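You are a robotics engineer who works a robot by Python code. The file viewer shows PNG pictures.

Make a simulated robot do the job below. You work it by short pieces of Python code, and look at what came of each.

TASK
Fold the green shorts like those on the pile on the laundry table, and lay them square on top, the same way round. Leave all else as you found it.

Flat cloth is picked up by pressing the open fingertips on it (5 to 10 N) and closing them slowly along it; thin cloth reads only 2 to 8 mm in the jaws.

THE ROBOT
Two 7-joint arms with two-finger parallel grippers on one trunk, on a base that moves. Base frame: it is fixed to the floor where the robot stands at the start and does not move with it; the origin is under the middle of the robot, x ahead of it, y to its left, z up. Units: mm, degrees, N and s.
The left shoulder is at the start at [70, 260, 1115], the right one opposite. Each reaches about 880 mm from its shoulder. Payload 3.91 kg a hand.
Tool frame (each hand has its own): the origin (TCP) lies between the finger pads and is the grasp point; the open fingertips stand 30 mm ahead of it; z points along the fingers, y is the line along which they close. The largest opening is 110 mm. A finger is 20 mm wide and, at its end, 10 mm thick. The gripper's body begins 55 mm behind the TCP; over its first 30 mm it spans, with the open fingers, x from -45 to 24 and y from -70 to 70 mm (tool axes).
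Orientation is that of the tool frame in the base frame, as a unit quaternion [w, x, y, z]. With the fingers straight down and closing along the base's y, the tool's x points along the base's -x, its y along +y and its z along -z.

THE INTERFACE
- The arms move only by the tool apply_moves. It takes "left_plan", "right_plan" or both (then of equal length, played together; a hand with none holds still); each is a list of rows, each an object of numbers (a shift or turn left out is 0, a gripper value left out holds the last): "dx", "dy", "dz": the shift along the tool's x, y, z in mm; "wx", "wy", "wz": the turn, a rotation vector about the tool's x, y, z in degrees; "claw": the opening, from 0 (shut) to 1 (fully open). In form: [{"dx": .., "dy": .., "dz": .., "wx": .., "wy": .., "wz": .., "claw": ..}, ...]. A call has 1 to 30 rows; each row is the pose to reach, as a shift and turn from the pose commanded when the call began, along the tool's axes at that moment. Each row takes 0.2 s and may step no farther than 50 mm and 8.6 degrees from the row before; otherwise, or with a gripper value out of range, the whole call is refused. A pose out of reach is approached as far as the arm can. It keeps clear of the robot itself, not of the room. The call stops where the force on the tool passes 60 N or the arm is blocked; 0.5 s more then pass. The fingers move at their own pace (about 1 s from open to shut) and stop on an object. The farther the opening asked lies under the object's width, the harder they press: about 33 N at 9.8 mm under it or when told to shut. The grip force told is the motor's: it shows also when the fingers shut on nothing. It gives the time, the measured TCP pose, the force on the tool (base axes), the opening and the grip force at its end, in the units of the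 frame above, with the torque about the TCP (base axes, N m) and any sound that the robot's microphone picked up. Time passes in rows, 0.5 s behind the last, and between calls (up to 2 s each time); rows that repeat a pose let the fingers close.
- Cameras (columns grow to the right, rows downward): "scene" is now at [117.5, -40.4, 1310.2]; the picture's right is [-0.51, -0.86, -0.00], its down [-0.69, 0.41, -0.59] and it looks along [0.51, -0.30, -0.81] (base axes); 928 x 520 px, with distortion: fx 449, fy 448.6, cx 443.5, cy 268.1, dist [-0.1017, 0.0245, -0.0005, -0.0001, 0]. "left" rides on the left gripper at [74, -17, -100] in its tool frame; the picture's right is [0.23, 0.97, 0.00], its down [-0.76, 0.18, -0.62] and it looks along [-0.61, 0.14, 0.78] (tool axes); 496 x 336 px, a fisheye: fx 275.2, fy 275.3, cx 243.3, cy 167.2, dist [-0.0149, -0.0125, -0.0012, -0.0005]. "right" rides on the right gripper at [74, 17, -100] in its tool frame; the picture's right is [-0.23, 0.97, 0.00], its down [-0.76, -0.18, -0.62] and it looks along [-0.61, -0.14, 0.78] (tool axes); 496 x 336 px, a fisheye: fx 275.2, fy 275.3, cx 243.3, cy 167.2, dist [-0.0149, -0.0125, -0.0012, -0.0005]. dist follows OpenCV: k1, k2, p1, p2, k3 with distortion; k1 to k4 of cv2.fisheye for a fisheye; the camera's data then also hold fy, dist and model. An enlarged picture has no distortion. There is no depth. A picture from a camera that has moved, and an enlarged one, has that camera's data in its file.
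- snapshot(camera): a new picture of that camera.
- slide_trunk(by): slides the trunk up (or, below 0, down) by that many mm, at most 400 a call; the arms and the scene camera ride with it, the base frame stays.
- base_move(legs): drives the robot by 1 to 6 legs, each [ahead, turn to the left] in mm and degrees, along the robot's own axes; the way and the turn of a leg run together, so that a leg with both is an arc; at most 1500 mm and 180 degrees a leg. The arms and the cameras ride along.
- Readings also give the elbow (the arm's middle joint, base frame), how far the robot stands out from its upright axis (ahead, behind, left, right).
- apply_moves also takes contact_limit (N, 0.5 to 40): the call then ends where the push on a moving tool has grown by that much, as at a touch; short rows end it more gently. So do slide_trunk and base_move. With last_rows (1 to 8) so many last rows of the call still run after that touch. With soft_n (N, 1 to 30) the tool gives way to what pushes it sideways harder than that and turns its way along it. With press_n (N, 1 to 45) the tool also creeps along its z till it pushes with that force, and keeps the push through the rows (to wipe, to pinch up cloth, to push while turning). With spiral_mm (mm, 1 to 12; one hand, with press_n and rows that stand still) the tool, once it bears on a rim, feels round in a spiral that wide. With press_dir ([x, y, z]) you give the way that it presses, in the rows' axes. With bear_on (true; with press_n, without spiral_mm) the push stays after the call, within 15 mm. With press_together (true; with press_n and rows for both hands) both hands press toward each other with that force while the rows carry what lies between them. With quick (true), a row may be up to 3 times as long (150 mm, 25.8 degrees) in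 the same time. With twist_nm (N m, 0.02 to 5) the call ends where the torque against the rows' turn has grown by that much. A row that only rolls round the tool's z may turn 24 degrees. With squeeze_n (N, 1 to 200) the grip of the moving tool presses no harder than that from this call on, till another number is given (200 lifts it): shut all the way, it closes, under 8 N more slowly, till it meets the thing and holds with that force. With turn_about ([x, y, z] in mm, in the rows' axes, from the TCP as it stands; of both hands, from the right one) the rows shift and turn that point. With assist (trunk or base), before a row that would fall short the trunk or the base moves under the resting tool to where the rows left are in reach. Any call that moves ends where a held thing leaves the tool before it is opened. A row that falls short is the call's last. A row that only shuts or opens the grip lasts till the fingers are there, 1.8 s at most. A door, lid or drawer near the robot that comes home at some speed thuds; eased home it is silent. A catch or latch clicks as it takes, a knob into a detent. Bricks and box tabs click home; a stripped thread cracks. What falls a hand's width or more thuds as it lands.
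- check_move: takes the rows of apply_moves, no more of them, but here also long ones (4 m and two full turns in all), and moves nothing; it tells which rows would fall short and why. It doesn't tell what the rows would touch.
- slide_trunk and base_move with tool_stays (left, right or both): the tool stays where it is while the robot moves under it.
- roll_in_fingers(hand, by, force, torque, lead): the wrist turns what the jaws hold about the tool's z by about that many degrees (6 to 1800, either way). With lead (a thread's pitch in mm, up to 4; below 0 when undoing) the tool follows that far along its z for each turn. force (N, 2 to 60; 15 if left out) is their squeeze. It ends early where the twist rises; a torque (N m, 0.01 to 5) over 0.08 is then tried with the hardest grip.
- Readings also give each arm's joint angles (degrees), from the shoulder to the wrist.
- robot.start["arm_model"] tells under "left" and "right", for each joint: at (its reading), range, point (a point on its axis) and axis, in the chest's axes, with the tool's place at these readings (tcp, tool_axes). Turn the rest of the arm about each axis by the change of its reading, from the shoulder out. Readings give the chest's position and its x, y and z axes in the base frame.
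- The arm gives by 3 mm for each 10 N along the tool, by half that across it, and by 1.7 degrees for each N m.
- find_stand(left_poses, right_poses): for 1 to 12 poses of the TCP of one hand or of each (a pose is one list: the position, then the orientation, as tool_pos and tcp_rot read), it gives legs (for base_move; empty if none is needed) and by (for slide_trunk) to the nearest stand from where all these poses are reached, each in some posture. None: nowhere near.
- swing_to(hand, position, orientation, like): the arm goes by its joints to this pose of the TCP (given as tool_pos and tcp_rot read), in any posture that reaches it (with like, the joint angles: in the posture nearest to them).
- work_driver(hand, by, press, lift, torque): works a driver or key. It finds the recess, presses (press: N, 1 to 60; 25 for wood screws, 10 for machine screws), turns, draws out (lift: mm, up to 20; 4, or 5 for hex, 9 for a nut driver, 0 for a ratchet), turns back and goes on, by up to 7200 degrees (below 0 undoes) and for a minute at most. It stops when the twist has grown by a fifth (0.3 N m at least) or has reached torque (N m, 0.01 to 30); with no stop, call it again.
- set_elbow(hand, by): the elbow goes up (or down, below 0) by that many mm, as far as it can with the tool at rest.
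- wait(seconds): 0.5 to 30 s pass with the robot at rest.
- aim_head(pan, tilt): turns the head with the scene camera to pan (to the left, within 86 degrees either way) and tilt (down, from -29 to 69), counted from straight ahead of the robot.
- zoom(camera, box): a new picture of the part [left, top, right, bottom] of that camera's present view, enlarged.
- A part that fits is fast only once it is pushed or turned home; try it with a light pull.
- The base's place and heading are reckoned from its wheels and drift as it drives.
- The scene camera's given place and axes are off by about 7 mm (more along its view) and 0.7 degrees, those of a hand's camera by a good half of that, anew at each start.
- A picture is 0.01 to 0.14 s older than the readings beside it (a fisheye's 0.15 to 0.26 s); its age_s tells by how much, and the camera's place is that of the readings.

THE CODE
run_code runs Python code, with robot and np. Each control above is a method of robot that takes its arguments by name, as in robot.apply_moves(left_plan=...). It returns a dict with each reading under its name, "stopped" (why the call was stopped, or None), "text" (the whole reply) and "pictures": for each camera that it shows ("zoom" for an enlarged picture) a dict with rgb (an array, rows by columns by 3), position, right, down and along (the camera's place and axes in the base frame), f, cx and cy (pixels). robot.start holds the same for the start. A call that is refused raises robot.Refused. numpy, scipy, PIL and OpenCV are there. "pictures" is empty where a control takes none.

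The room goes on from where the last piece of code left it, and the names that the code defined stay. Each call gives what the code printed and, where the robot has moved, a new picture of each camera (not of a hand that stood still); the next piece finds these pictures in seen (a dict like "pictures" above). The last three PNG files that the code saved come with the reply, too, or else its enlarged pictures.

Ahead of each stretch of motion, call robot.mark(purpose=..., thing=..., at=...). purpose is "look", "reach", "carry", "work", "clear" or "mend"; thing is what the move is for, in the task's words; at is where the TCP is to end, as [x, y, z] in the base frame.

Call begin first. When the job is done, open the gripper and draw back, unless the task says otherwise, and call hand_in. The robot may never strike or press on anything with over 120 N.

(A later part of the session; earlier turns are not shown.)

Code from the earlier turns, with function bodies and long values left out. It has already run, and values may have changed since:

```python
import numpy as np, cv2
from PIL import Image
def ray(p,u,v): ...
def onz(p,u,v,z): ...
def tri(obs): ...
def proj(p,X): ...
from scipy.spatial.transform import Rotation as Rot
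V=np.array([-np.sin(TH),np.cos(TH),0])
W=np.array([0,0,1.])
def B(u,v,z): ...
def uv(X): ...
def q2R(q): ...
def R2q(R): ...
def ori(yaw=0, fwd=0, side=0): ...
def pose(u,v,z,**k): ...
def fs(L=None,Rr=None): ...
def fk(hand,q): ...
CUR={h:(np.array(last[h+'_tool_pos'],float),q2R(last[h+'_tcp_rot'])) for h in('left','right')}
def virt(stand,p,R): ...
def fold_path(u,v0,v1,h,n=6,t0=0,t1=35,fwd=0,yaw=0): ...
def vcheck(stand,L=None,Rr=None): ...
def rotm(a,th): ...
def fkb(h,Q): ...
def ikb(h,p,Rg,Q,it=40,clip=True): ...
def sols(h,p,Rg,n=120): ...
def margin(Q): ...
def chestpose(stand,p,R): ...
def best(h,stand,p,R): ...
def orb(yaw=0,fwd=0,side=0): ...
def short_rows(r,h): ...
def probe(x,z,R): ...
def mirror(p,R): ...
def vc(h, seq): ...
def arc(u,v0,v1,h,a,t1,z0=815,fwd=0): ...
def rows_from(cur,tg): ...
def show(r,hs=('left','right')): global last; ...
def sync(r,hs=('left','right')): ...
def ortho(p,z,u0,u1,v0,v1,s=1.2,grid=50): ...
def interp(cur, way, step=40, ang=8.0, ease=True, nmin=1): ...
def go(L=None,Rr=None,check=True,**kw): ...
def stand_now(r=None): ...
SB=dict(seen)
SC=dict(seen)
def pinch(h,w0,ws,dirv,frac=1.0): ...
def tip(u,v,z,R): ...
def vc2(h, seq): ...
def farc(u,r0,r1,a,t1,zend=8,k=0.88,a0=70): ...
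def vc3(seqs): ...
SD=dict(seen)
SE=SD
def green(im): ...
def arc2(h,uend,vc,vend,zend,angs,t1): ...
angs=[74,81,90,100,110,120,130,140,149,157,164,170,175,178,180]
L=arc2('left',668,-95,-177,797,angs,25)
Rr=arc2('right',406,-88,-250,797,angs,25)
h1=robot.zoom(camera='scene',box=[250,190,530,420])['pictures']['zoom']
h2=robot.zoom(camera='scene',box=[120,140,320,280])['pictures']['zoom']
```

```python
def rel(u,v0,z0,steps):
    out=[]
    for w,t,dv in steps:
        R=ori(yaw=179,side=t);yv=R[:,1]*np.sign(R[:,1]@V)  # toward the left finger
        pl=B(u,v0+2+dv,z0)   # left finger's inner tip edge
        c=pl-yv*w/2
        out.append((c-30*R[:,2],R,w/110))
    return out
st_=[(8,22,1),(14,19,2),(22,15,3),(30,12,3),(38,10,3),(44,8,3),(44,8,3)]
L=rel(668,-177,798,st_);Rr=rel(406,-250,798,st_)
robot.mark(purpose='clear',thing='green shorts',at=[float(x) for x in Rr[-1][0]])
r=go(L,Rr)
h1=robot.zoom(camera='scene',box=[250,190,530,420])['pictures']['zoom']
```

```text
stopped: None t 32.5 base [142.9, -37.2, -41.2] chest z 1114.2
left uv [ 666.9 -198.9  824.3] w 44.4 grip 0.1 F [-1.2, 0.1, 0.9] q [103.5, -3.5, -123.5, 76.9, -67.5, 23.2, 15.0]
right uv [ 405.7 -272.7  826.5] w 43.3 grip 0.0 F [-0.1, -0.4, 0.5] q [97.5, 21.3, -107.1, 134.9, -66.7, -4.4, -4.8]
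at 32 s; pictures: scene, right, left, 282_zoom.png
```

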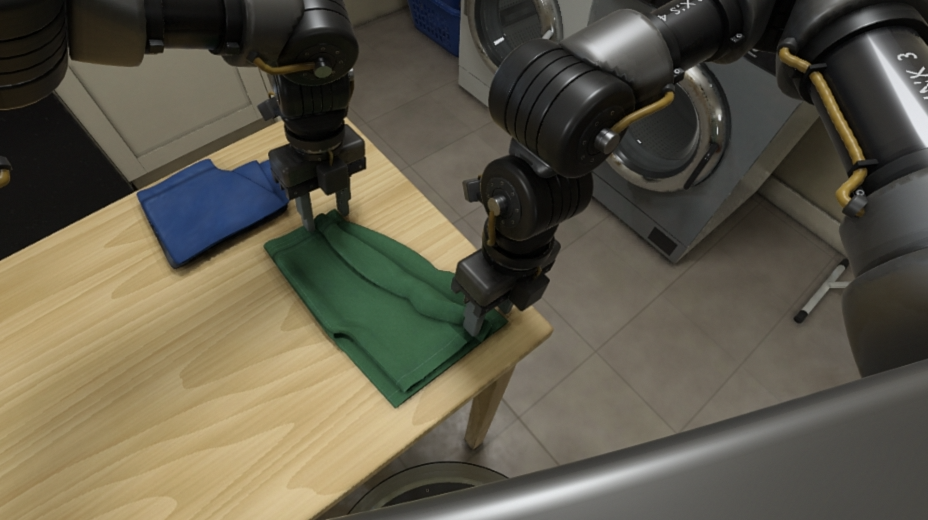

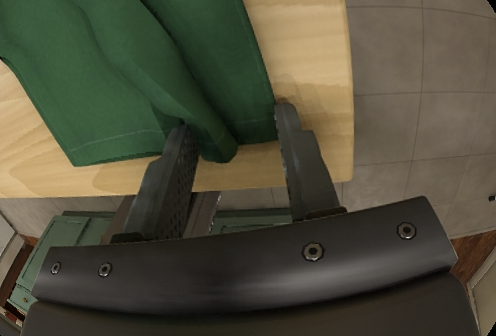

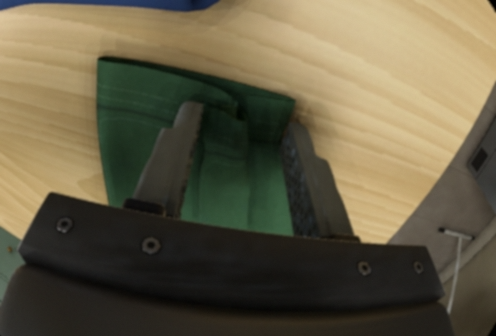

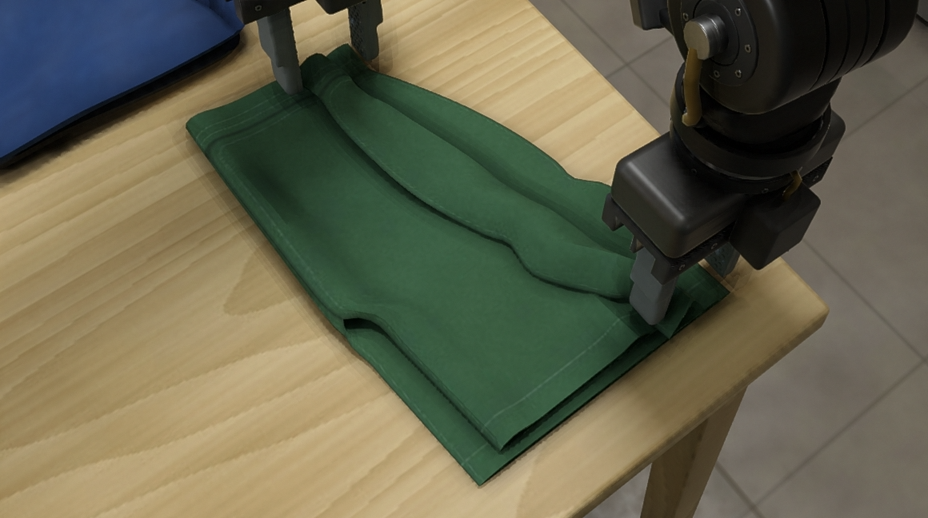

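```python
SG=dict(seen)
g1=robot.zoom(camera='right',box=[130,40,310,200])['pictures']['zoom']
g2=robot.zoom(camera='left',box=[150,50,320,220])['pictures']['zoom']
Image.fromarray(cv2.resize(g1['rgb'],None,fx=1.8,fy=1.8,interpolation=cv2.INTER_CUBIC)).save('o1.png')
Image.fromarray(cv2.resize(g2['rgb'],None,fx=1.8,fy=1.8,interpolation=cv2.INTER_CUBIC)).save('o2.png')
Image.fromarray(ortho(h1,792,360,720,-330,-50,s=2.6,grid=50)).save('o3.png')
```

```text
at 32 s; pictures: o1.png, o2.png, o3.png
```

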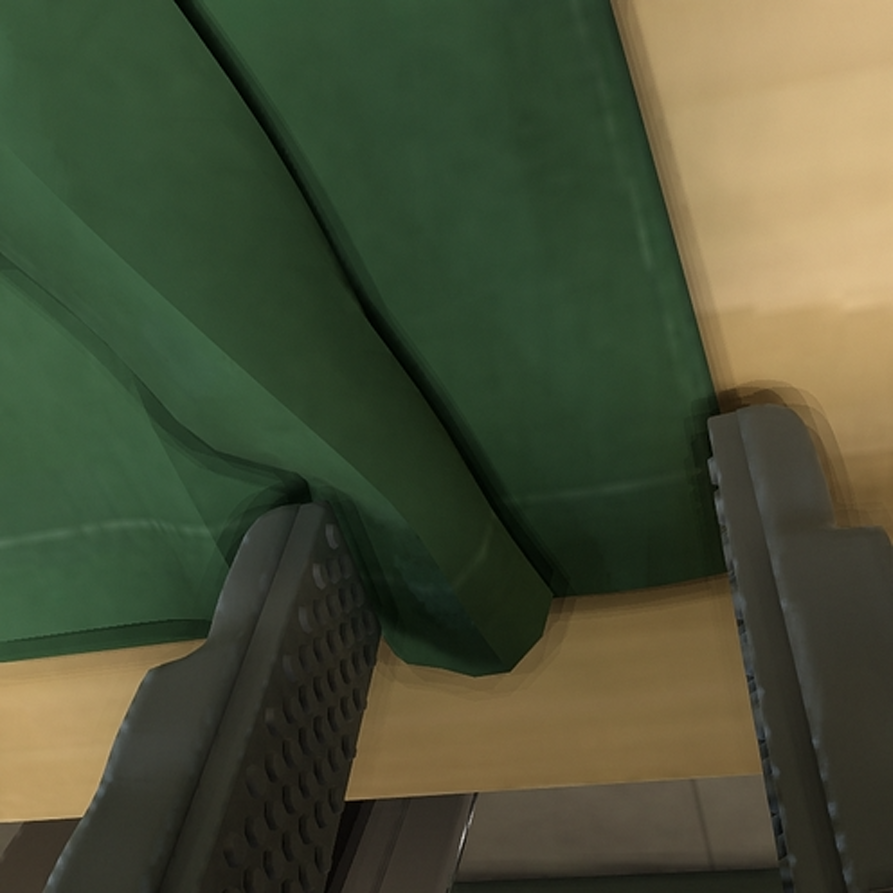

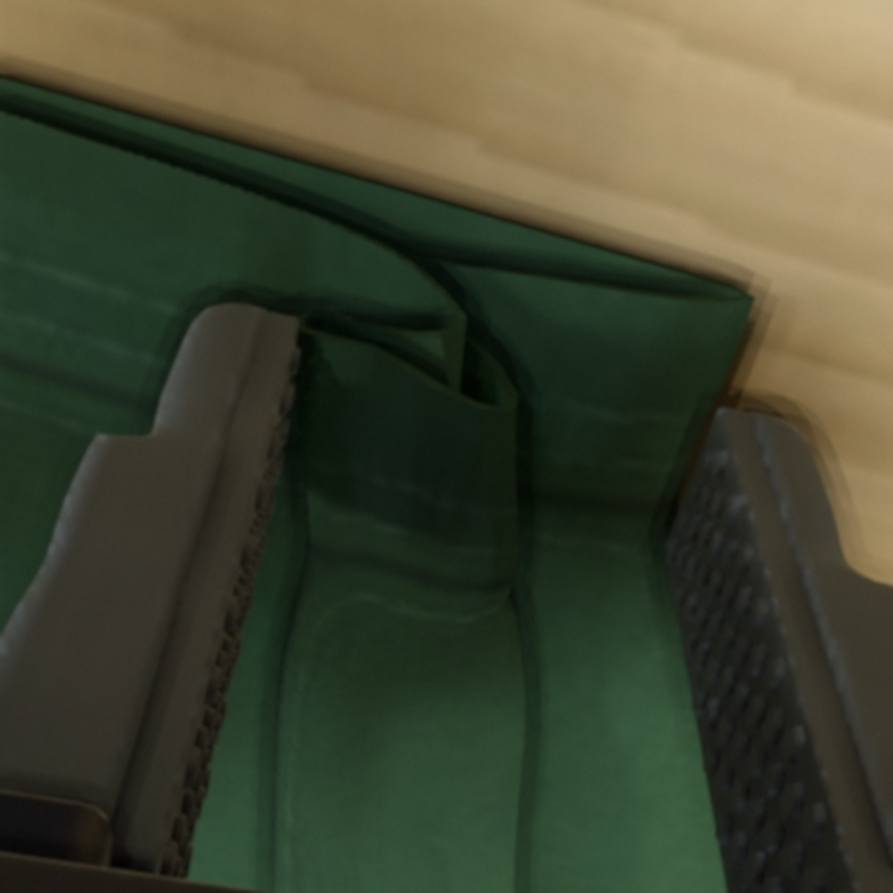

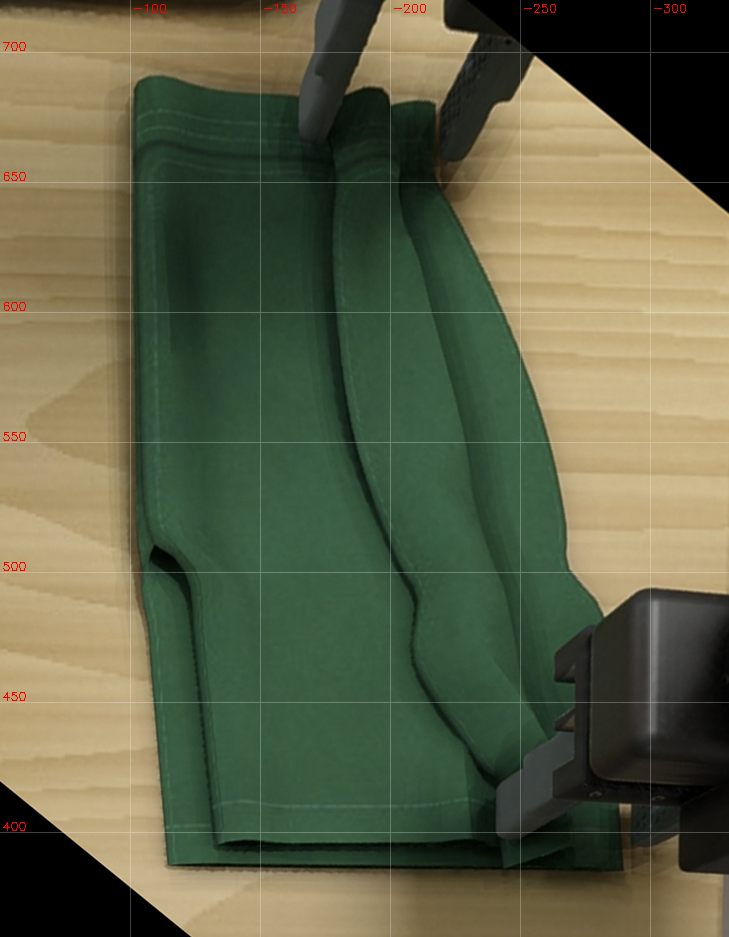

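```python
def sweep(u,v0,steps,w=44):
    out=[]
    for dv,z_,t in steps:
        R=ori(yaw=179,side=t);yv=R[:,1]*np.sign(R[:,1]@V)
        c=B(u,v0+dv,z_)-yv*w/2
        out.append((c-30*R[:,2],R))
    return out
st_=[(0,796.5,3),(-6,795,-1),(-14,794,-3),(-23,794,-3),(-32,793.5,-3),(-41,793,-3),(-50,792,-3),(-59,792,-3),(-66,793,-3)]
L=sweep(667,-172,[(a,b+1.5,c) for a,b,c in st_]);Rr=sweep(408,-245,st_)
robot.mark(purpose='mend',thing='green shorts',at=[float(x) for x in Rr[-1][0]])
r=go(L,Rr)
h1=robot.zoom(camera='scene',box=[250,190,530,420])['pictures']['zoom']
```

```text
stopped: None t 34.7 base [142.9, -37.2, -41.2] chest z 1115.1
left uv [ 665.3 -258.8  825.4] w 44.4 grip 0.0 F [0.7, 0.5, 0.0] q [101.3, -3.9, -119.6, 72.8, -61.2, 18.8, 15.3]
right uv [ 407.  -331.5  824.5] w 43.3 grip 0.0 F [0.6, 1.6, 0.1] q [103.5, 20.6, -115.5, 133.8, -69.2, -5.1, -6.4]
at 35 s; pictures: scene, right, left, 288_zoom.png
```

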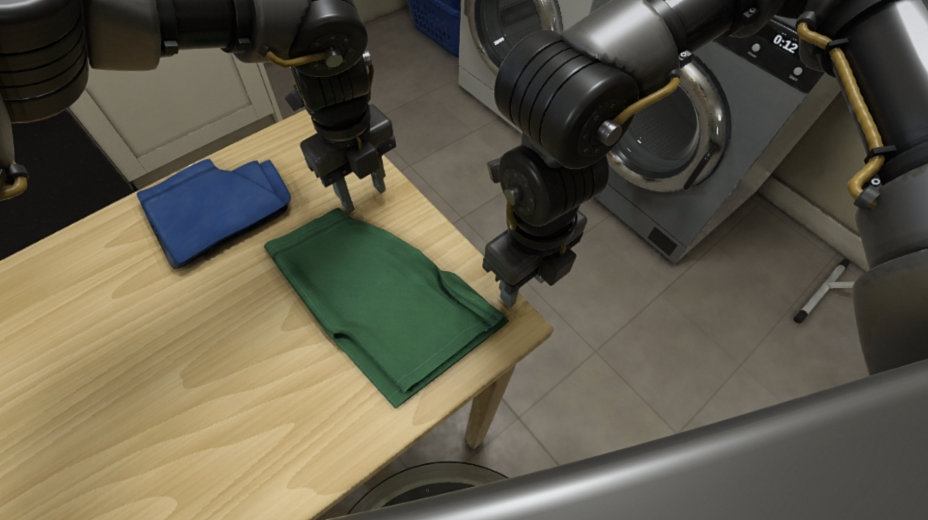

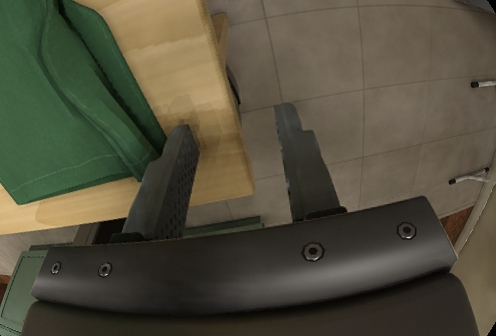

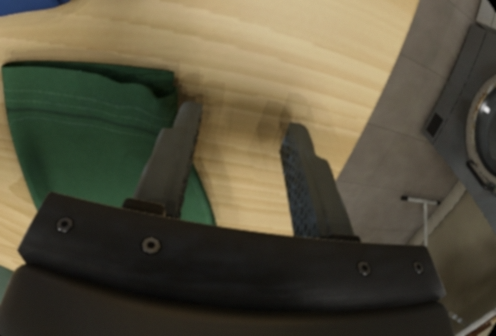

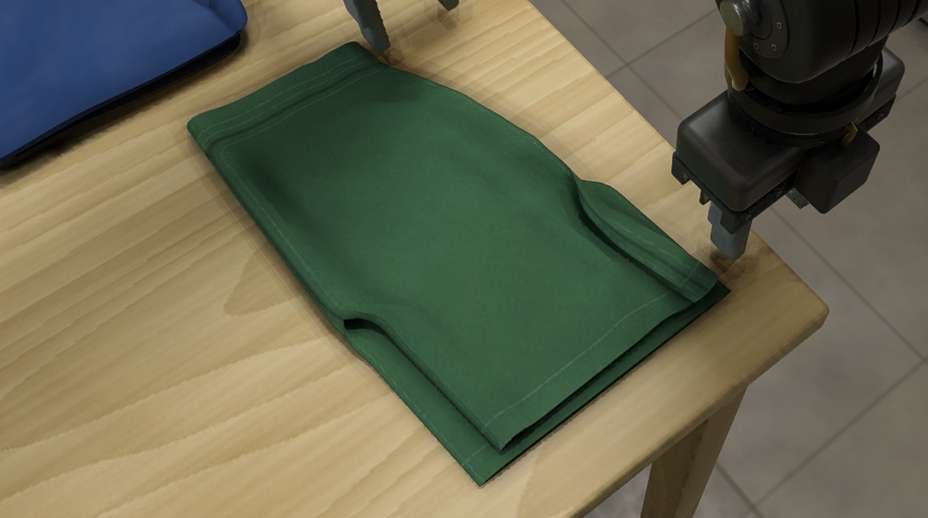

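```python
SH=dict(seen)
g0=robot.zoom(camera='scene',box=[410,245,520,355])['pictures']['zoom']
g1=robot.zoom(camera='right',box=[20,0,220,200])['pictures']['zoom']
Image.fromarray(g0['rgb']).save('o1.png')
Image.fromarray(cv2.resize(g1['rgb'],None,fx=1.8,fy=1.8,interpolation=cv2.INTER_CUBIC)).save('o2.png')
a=ortho(h1,792,370,560,-330,-200,s=4,grid=10);b=ortho(SH['right'],792,370,560,-330,-200,s=4,grid=10)
Image.fromarray(np.concatenate([a,b],1)).save('o3.png')
```

```text
at 35 s; pictures: o1.png, o2.png, o3.png
```

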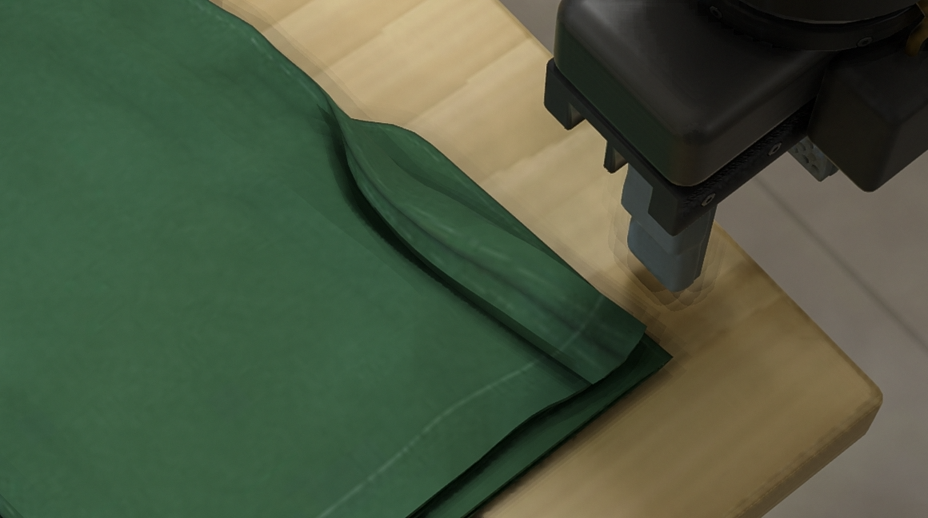

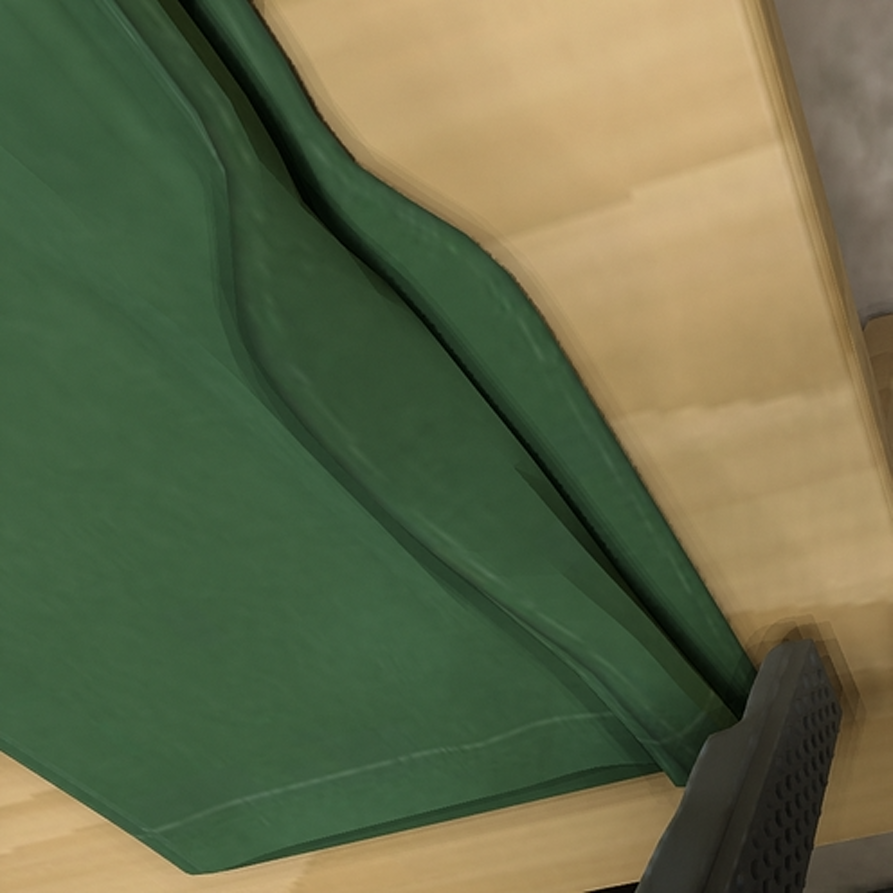

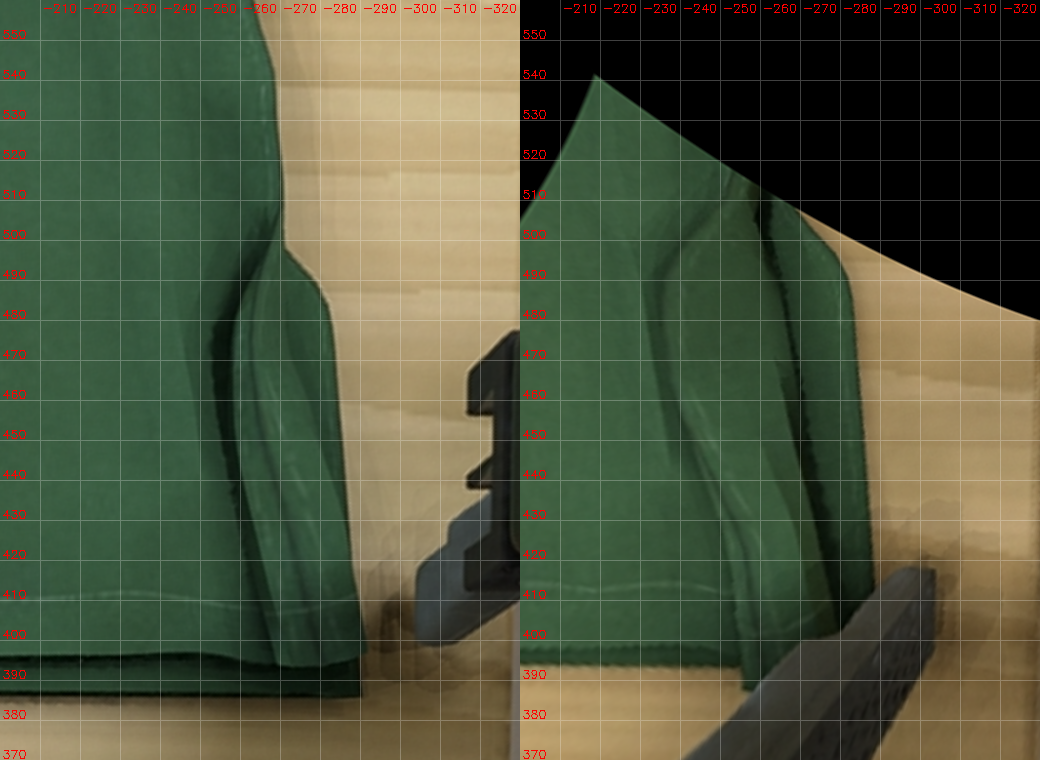

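```python
def sw2(steps):
    out=[]
    for u_,v_,z_,t,w in steps:
        R=ori(yaw=179,side=t);yv=R[:,1]*np.sign(R[:,1]@V)
        c=B(u_,v_,z_)-yv*w/2
        out.append((c-30*R[:,2],R,w/110))
    return out
Rr=sw2([(412,-306,810,-3,50),(424,-285,828,-4,58),(436,-255,830,-5,66),(444,-232,818,-5,72),(446,-226,802,-5,72),(446,-228,793,-5,72),(446,-236,792,-5,72)]+[(446,v_,792,-5,72) for v_ in (-246,-256,-266,-276,-286,-296,-306,-316)]+[(446,-324,794,-5,72)])
robot.mark(purpose='mend',thing='green shorts',at=[float(x) for x in Rr[-1][0]])
r=go(Rr=Rr)
h1=robot.zoom(camera='scene',box=[250,190,530,420])['pictures']['zoom']
```

```text
stopped: None t 38.5 base [142.9, -37.2, -41.2] chest z 1114.7
left uv [ 664.8 -258.9  825.2] w 44.4 grip 0.0 F [0.7, -0.2, 0.2] q [101.4, -3.9, -119.5, 72.9, -61.2, 18.7, 15.4]
right uv [ 444.9 -358.   828.3] w 72.1 grip 0.1 F [0.4, 0.4, -0.4] q [105.1, 21.0, -117.1, 124.9, -69.0, -1.5, -15.3]
at 39 s; pictures: scene, right, 294_zoom.png
```

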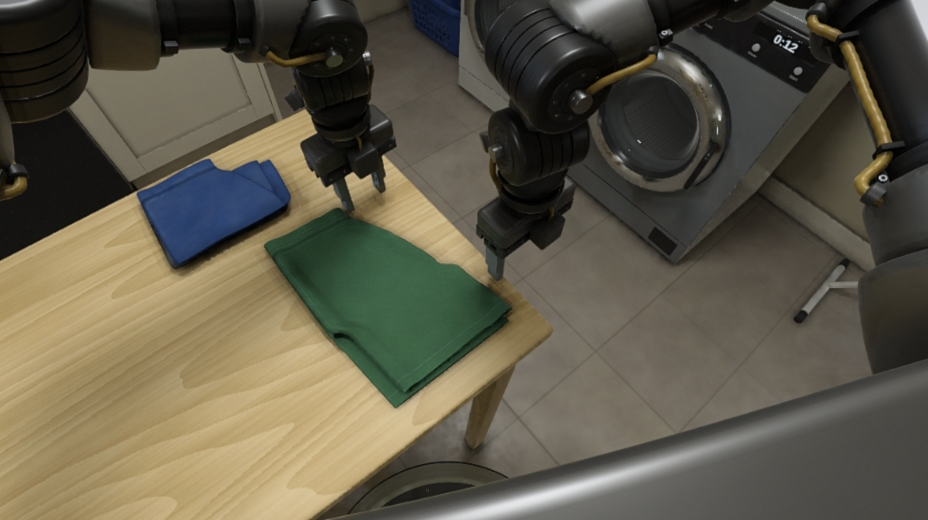

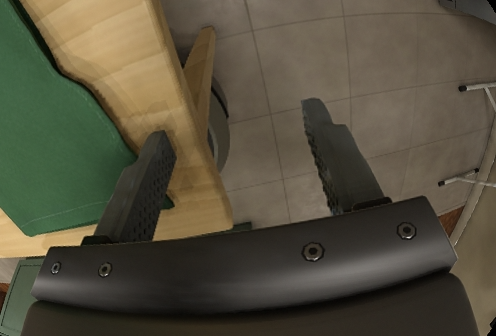

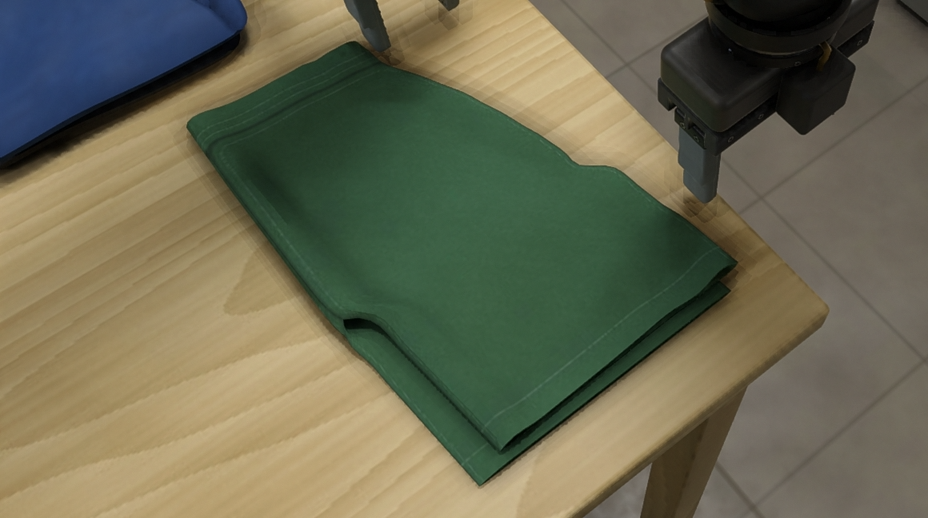

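```python
SI=dict(seen)
k1=robot.zoom(camera='scene',box=[115,130,535,420])['pictures']['zoom']
Image.fromarray(ortho(k1,790,360,940,-340,60,s=1.8,grid=50)).save('o1.png')
Image.fromarray(ortho(h1,790,360,720,-330,-50,s=2.8,grid=10)).save('o2.png')
# pile corners seen from two places in the same odometry frame are not available; use both scene views with table corners as a check
for n,(a,b) in dict(farL=(62,237),farR=(403,90),hemTop=(588,246),hemLow=(696,96),nearL=(258,478),nearR=(787,244)).items(): pass
Image.fromarray(h2['rgb']).save('o3.png')
```

```text
at 39 s; pictures: o1.png, o2.png, o3.png
```

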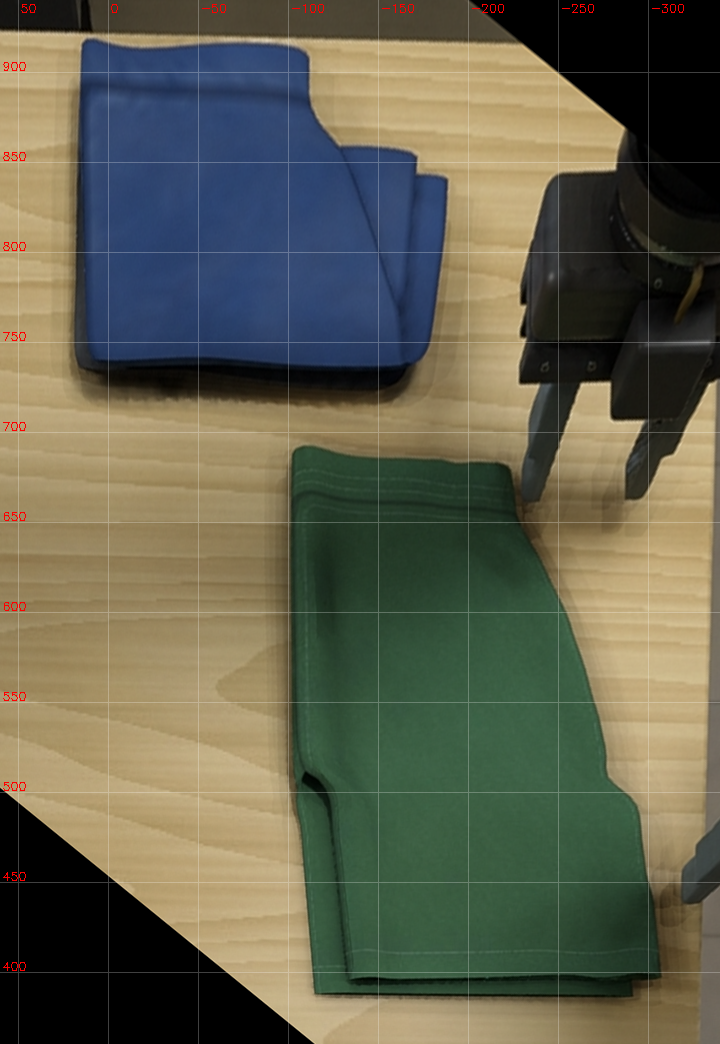

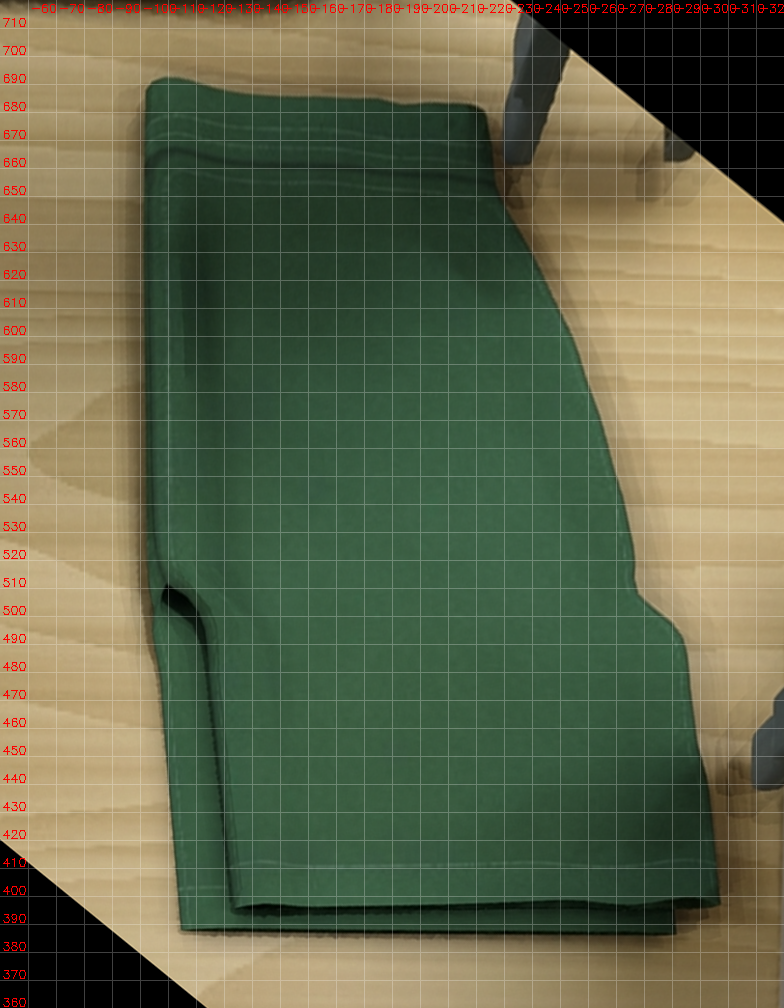

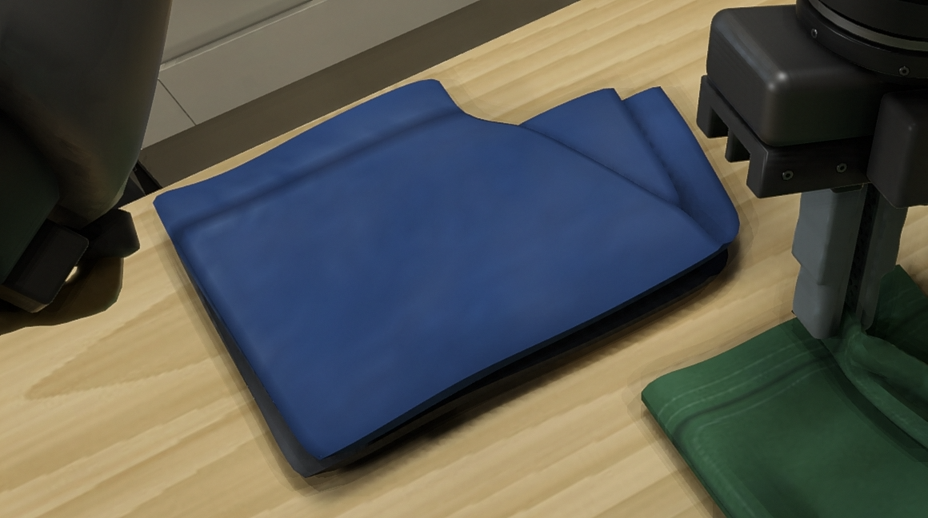

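```python
def ori2(h,side,fwd=0,yaw=0):
    R=ori(yaw=(-90 if h=='left' else 90),side=(-side if h=='left' else side))
    return Rot.from_rotvec(np.radians(yaw)*W).as_matrix()@Rot.from_rotvec(-np.radians(fwd)*V).as_matrix()@R
s0=stand_now();print(s0)
A=s0[:3]+(0,)
for hd,sd in [(-10,6),(-10,10),(-10,14),(-15,10),(-4,10)]:
    C=(s0[0],s0[1],hd,0);seqs={}
    for h,v2 in (('left',-127),('right',-253)):
        p,R=CUR[h]
        seq=[(A,p+70*W,R),(C,)+tip(511,v2,880,ori2(h,sd)),(C,)+tip(511,v2,784,ori2(h,sd)),(C,)+tip(530,v2+10,940,ori2(h,sd,5)),(C,)+tip(700,v2+80,985,ori2(h,sd,25)),(C,)+tip(900,v2+112,975,ori2(h,sd,40))]
        seq+=[(C,)+tip(u_,v2+112,803+z_,ori2(h,sd,f)) for u_,z_,f in [(922,135,42),(872,95,45),(800,38,52),(757,12,57),(700,50,57)]]
        seqs[h]=seq
    print(hd,sd,vc3(seqs))
```

```text
(np.float64(147.64474828130466), np.float64(-2.2974561911355305), -27.500000000000004, -0.2999999999999545)
-10 6 []
-10 10 []
-10 14 []
-15 10 []
-4 10 []
at 39 s; pictures: scene
```

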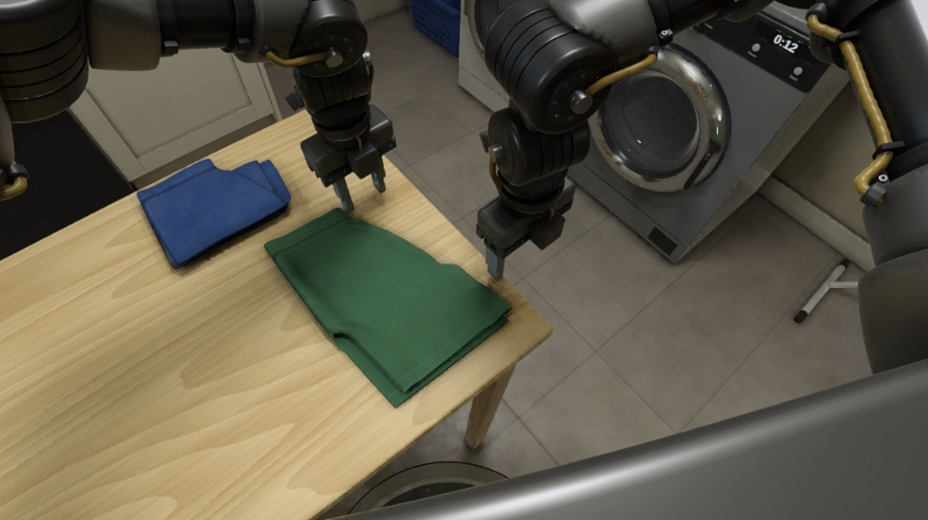

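```python
for hd,sd in [(-27.5,8),(-27.5,16),(-22,10),(-18,8)]:
    C=(s0[0],s0[1],hd,0);seqs={}
    for h,v2 in (('left',-127),('right',-253)):
        p,R=CUR[h]
        seq=[(A,p+70*W,R),(C,)+tip(511,v2,880,ori2(h,sd)),(C,)+tip(511,v2,784,ori2(h,sd)),(C,)+tip(530,v2+10,940,ori2(h,sd,5)),(C,)+tip(700,v2+80,985,ori2(h,sd,25)),(C,)+tip(900,v2+112,975,ori2(h,sd,50))]
        seq+=[(C,)+tip(u_,v2+112,803+z_,ori2(h,sd,f)) for u_,z_,f in [(922,135,55),(872,95,55),(800,38,55),(757,12,57),(700,50,57)]]
        seqs[h]=seq
    print(hd,sd,vc3(seqs))
```

```text
-27.5 8 [('left', [9, 10], '(row 10: joint 3, 5 at its end (1 is at the shoulder); short by 32.0 mm and 1.0 degrees; t')]
-27.5 16 [('left', [9, 10], '(row 10: joint 3, 5 at its end (1 is at the shoulder); short by 22.0 mm and 1.0 degrees; a')]
-22 10 [('left', [9, 10], '(row 10: joint 3, 5 at its end (1 is at the shoulder); short by 4.0 mm and 0.0 degrees; th')]
-18 8 [('left', [10], '(row 11: joint 3, 5 at its end (1 is at the shoulder); short by 35.0 mm and 0.0 degrees; t')]
at 39 s; pictures: scene
```

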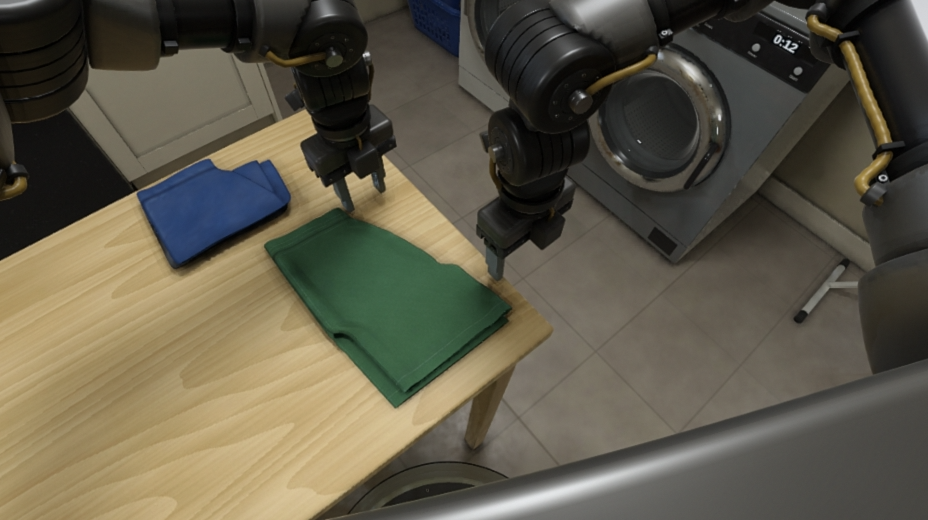

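```python
def laypath(h,v2,sd,f1,f2,dv=112):
    seq=[tip(511,v2,880,ori2(h,sd)),tip(511,v2,784,ori2(h,sd)),tip(530,v2+10,940,ori2(h,sd,5)),tip(620,v2+45,975,ori2(h,sd,15)),tip(720,v2+80,985,ori2(h,sd,28)),tip(820,v2+105,985,ori2(h,sd,f1-8)),tip(900,v2+dv,970,ori2(h,sd,f1))]
    seq+=[tip(u_,v2+dv,803+z_,ori2(h,sd,f)) for u_,z_,f in [(922,135,f1),(872,95,f1),(836,66,(f1+f2)/2),(800,38,f2),(757,12,f2),(735,30,f2),(705,60,f2-3),(680,120,f2-10)]]
    return seq
for sd,f1,f2 in [(8,45,45),(8,50,45),(8,50,50),(8,55,48),(12,45,45),(12,50,50),(8,40,40)]:
    seqs={h:[(A,CUR[h][0]+70*W,CUR[h][1])]+[(A,)+x for x in laypath(h,v2,sd,f1,f2)] for h,v2 in (('left',-127),('right',-253))}
    print(sd,f1,f2,vc3(seqs))
for h,v2 in (('left',-15),('right',-141)):
    for u_,z_,f in [(922,938,50),(757,815,45),(757,815,50)]:
        print(h,u_,f,best(h,A,*tip(u_,v2,z_,ori2(h,8,f))))
```

```text
8 45 45 [('right', [8], '(row 9: joint 2 at its end (1 is at the shoulder); short by 34.0 mm and 0.0 degrees; the l')]
8 50 45 [('right', [8], '(row 9: joint 2 at its end (1 is at the shoulder); short by 4.0 mm and 0.0 degrees; the la')]
8 50 50 [('left', [15], '(row 16: joint 3, 4 at its end (1 is at the shoulder); short by 35.0 mm and 3.0 degrees; t'), ('right', [8], '(row 9: joint 2 at its end (1 is at the shoulder); short by 4.0 mm and 0.0 degrees; anothe')]
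8 55 48 [('left', [15], '(row 16: joint 3, 4 at its end (1 is at the shoulder); short by 23.0 mm and 2.0 degrees; t')]
12 45 45 [('left', [15], '(row 16: joint 3, 4 at its end (1 is at the shoulder); short by 23.0 mm and 2.0 degrees; t'), ('right', [8], '(row 9: joint 2 at its end (1 is at the shoulder); short by 22.0 mm and 0.0 degrees; the l')]
12 50 50 [('left', [15], '(row 16: joint 3, 4 at its end (1 is at the shoulder); short by 63.0 mm and 7.0 degrees; t')]
8 40 40 [('right', [7, 8, 9], '(row 8: joint 2 at its end (1 is at the shoulder); short by 28.0 mm and 3.0 degrees; the l')]
left 922 50 (24, [113, 38, -121, 103, -60, -36, 85], [366, 472, 108])
left 757 45 (13, [22, 29, -34, 129, 5, -102, -34], [222, 431, -303])
left 757 50 (15, [77, 40, -124, 129, 67, -100, -25], [365, 483, -87])
right 922 50 None
right 757 45 (22, [73, -1, -83, 83, -51, -44, 29], [433, -221, -105])
right 757 50 (24, [71, 1, -84, 87, -43, -48, 23], [429, -236, -121])
at 39 s; pictures: scene
```

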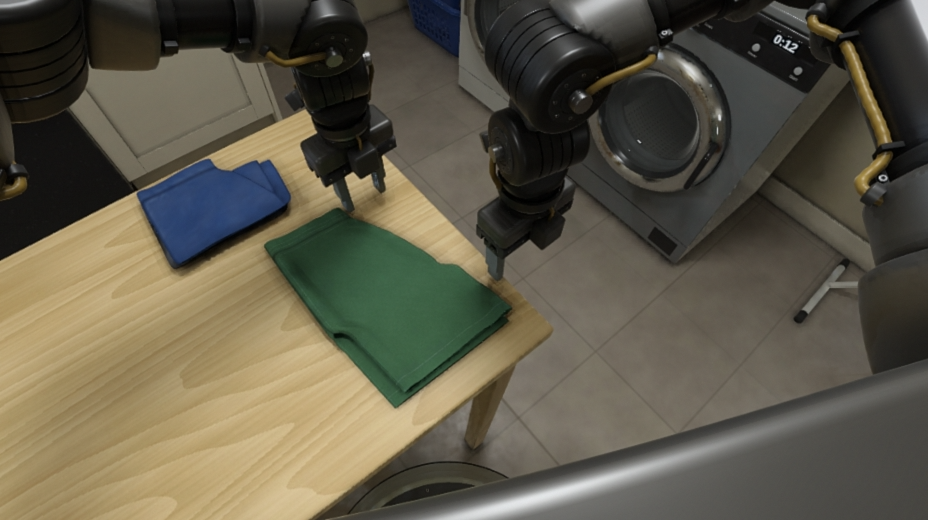

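```python
VL,VR,UF=-134,-250,511
def laypath(h,v2,sd,f1,f2,dv=112):
    seq=[tip(UF,v2,880,ori2(h,sd)),tip(UF,v2,784,ori2(h,sd)),tip(530,v2+10,940,ori2(h,sd,5)),tip(620,v2+45,975,ori2(h,sd,15)),tip(720,v2+80,985,ori2(h,sd,28)),tip(820,v2+105,985,ori2(h,sd,f1-8)),tip(900,v2+dv,970,ori2(h,sd,f1))]
    seq+=[tip(u_,v2+dv,803+z_,ori2(h,sd,f)) for u_,z_,f in [(915,135,f1),(872,95,f1),(836,66,(f1+f2)/2),(800,38,f2),(755,14,f2),(735,28,f2-3),(715,45,f2-10),(690,120,f2-25)]]
    return seq
ok={}
for sd in (7,9,12):
    seqs={h:[(A,CUR[h][0]+70*W,CUR[h][1])]+[(A,)+x for x in laypath(h,v2,sd,54,46)] for h,v2 in (('left',VL),('right',VR))}
    ok[sd]=vc3(seqs);print(sd,ok[sd])
SDE=next((s for s in (9,7,12) if not ok[s]),None);print(SDE)
if SDE:
    G2=64/110
    def between(Ra,Rb,f): return Ra@Rot.from_rotvec(f*Rot.from_matrix(Ra.T@Rb).as_rotvec()).as_matrix()
    def approach(h,v2,c0,n=15):
        p0,Ra=CUR[h];t0=uv(p0+30*Ra[:,2]);Rb=ori2(h,SDE);out=[]
        for i in range(1,n+1):
            s=i/n;e=np.clip((s-0.06)/0.84,0,1);e=e*e*(3-2*e)*0.5+e*0.5
            z_=t0[2]+(803-t0[2])*s+62*np.sin(np.pi*s)**0.8 if i<n else 803
            out.append(tip(t0[0]+(UF-t0[0])*e,t0[1]+(v2-t0[1])*e,z_,between(Ra,Rb,min(1,s/0.87)))+(c0+(G2-c0)*min(1,s*3),))
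        return out
    L=approach('left',VL,0.4);Rr=approach('right',VR,72/110)
    robot.mark(purpose='reach',thing='green shorts',at=[float(x) for x in Rr[-1][0]])
    r=go(L,Rr)
```

```text
7 []
9 []
12 []
9
stopped: None t 42.0 base [142.9, -37.2, -41.2] chest z 1111.9
left uv [ 509.4 -128.1  832.3] w 63.8 grip 0.0 F [-0.4, -0.1, 0.3] q [98.8, 10.1, -105.1, 128.7, -68.9, -8.8, 143.7]
right uv [ 509.8 -255.1  833.4] w 63.9 grip 0.1 F [0.1, -0.4, 0.5] q [99.1, 13.7, -106.6, 111.9, -64.9, 6.0, 70.7]
at 42 s; pictures: scene, right, left
```

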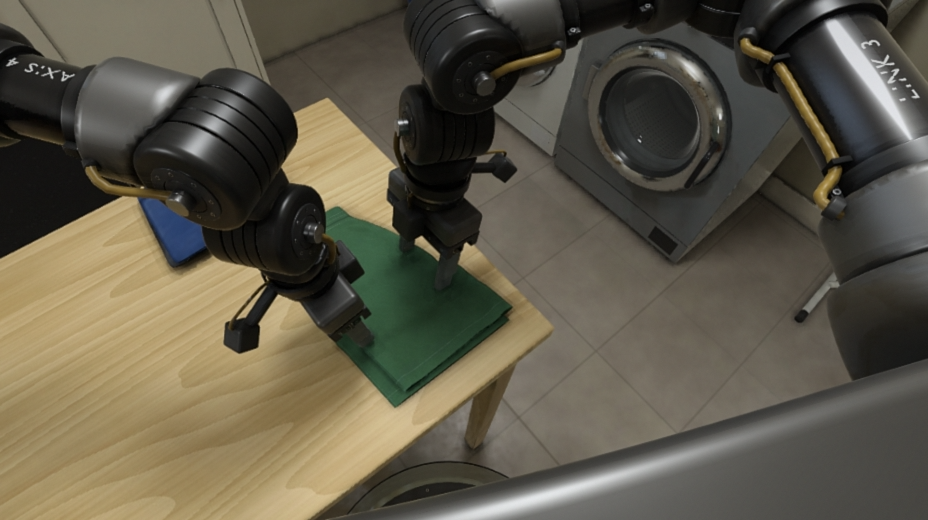

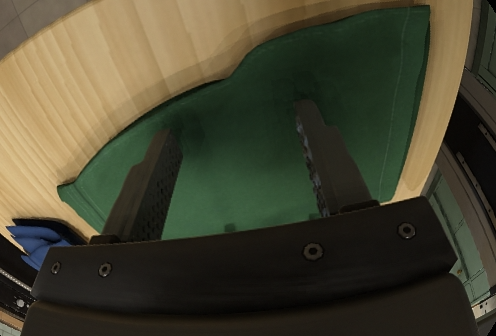

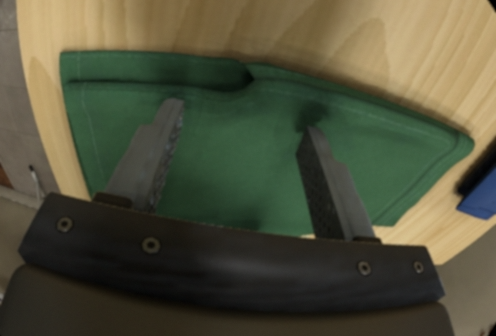

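```python
SJ=dict(seen)
ims=[]
for h in ('left','right'):
    im=ortho(SJ[h],790,370,710,-330,-70,s=2.4,grid=50)
    for v2 in (VL,VR):
        for du in (-37,37):
            cv2.rectangle(im,(int((-70-v2-10)*2.4),int((710-UF-du-5)*2.4)),(int((-70-v2+10)*2.4),int((710-UF-du+5)*2.4)),(255,255,0),1)
    ims.append(im)
Image.fromarray(np.concatenate(ims,1)).save('o1.png')
```

```text
at 42 s; pictures: o1.png
```

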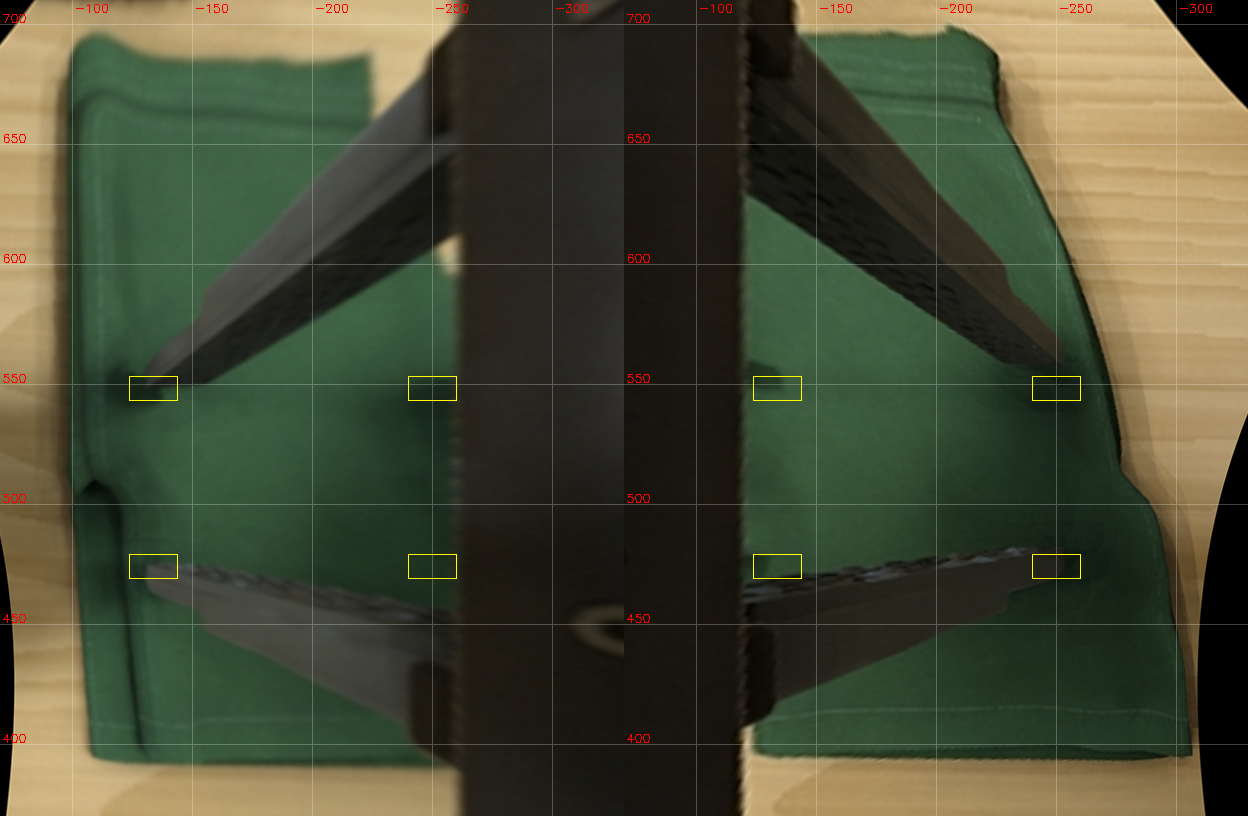

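```python
robot.mark(purpose='work',thing='green shorts',at=[float(x) for x in tip(UF,VR,784,ori2('right',SDE))[0]])
# the press runs along the leaning fingers; aim it straight down instead
r=go([CUR['left']]*10,[CUR['right']]*10,press_n=8)
if r and r['stopped'] is None and min(r['left_contact_force'][2],r['right_contact_force'][2])>5:
    ws=list(range(60,7,-4))+[4,0,0,0,0,0]
    r=go(pinch('left',64,ws,V,0),pinch('right',64,ws,V,0),press_n=8)
    g1=robot.zoom(camera='right',box=[130,20,350,200])['pictures']['zoom']
    g2=robot.zoom(camera='left',box=[130,20,350,200])['pictures']['zoom']
```

```text
stopped: None t 44.3 base [142.9, -37.2, -41.2] chest z 1112.2
left uv [ 507.9 -131.2  814.3] w 63.8 grip 0.1 F [0.6, 1.9, 7.8] q [96.4, 9.4, -106.4, 127.0, -68.8, -11.2, 142.4]
right uv [ 509.8 -251.4  814.3] w 63.9 grip 0.3 F [-0.2, -1.6, 7.9] q [96.8, 13.1, -107.6, 111.0, -64.4, 3.7, 70.4]
stopped: None t 56.5 base [142.9, -37.2, -41.2] chest z 1112.1
left uv [ 507.8 -131.8  814.4] w 7.5 grip 32.7 F [0.7, -0.4, 8.6] q [96.2, 9.4, -106.1, 126.9, -68.9, -11.3, 142.6]
right uv [ 508.3 -251.3  815.9] w 7.2 grip 14.6 F [1.2, 0.4, 8.3] q [96.7, 13.1, -107.3, 111.3, -64.5, 3.1, 70.4]
at 57 s; pictures: scene, right, left, 326_zoom.png, 327_zoom.png
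```

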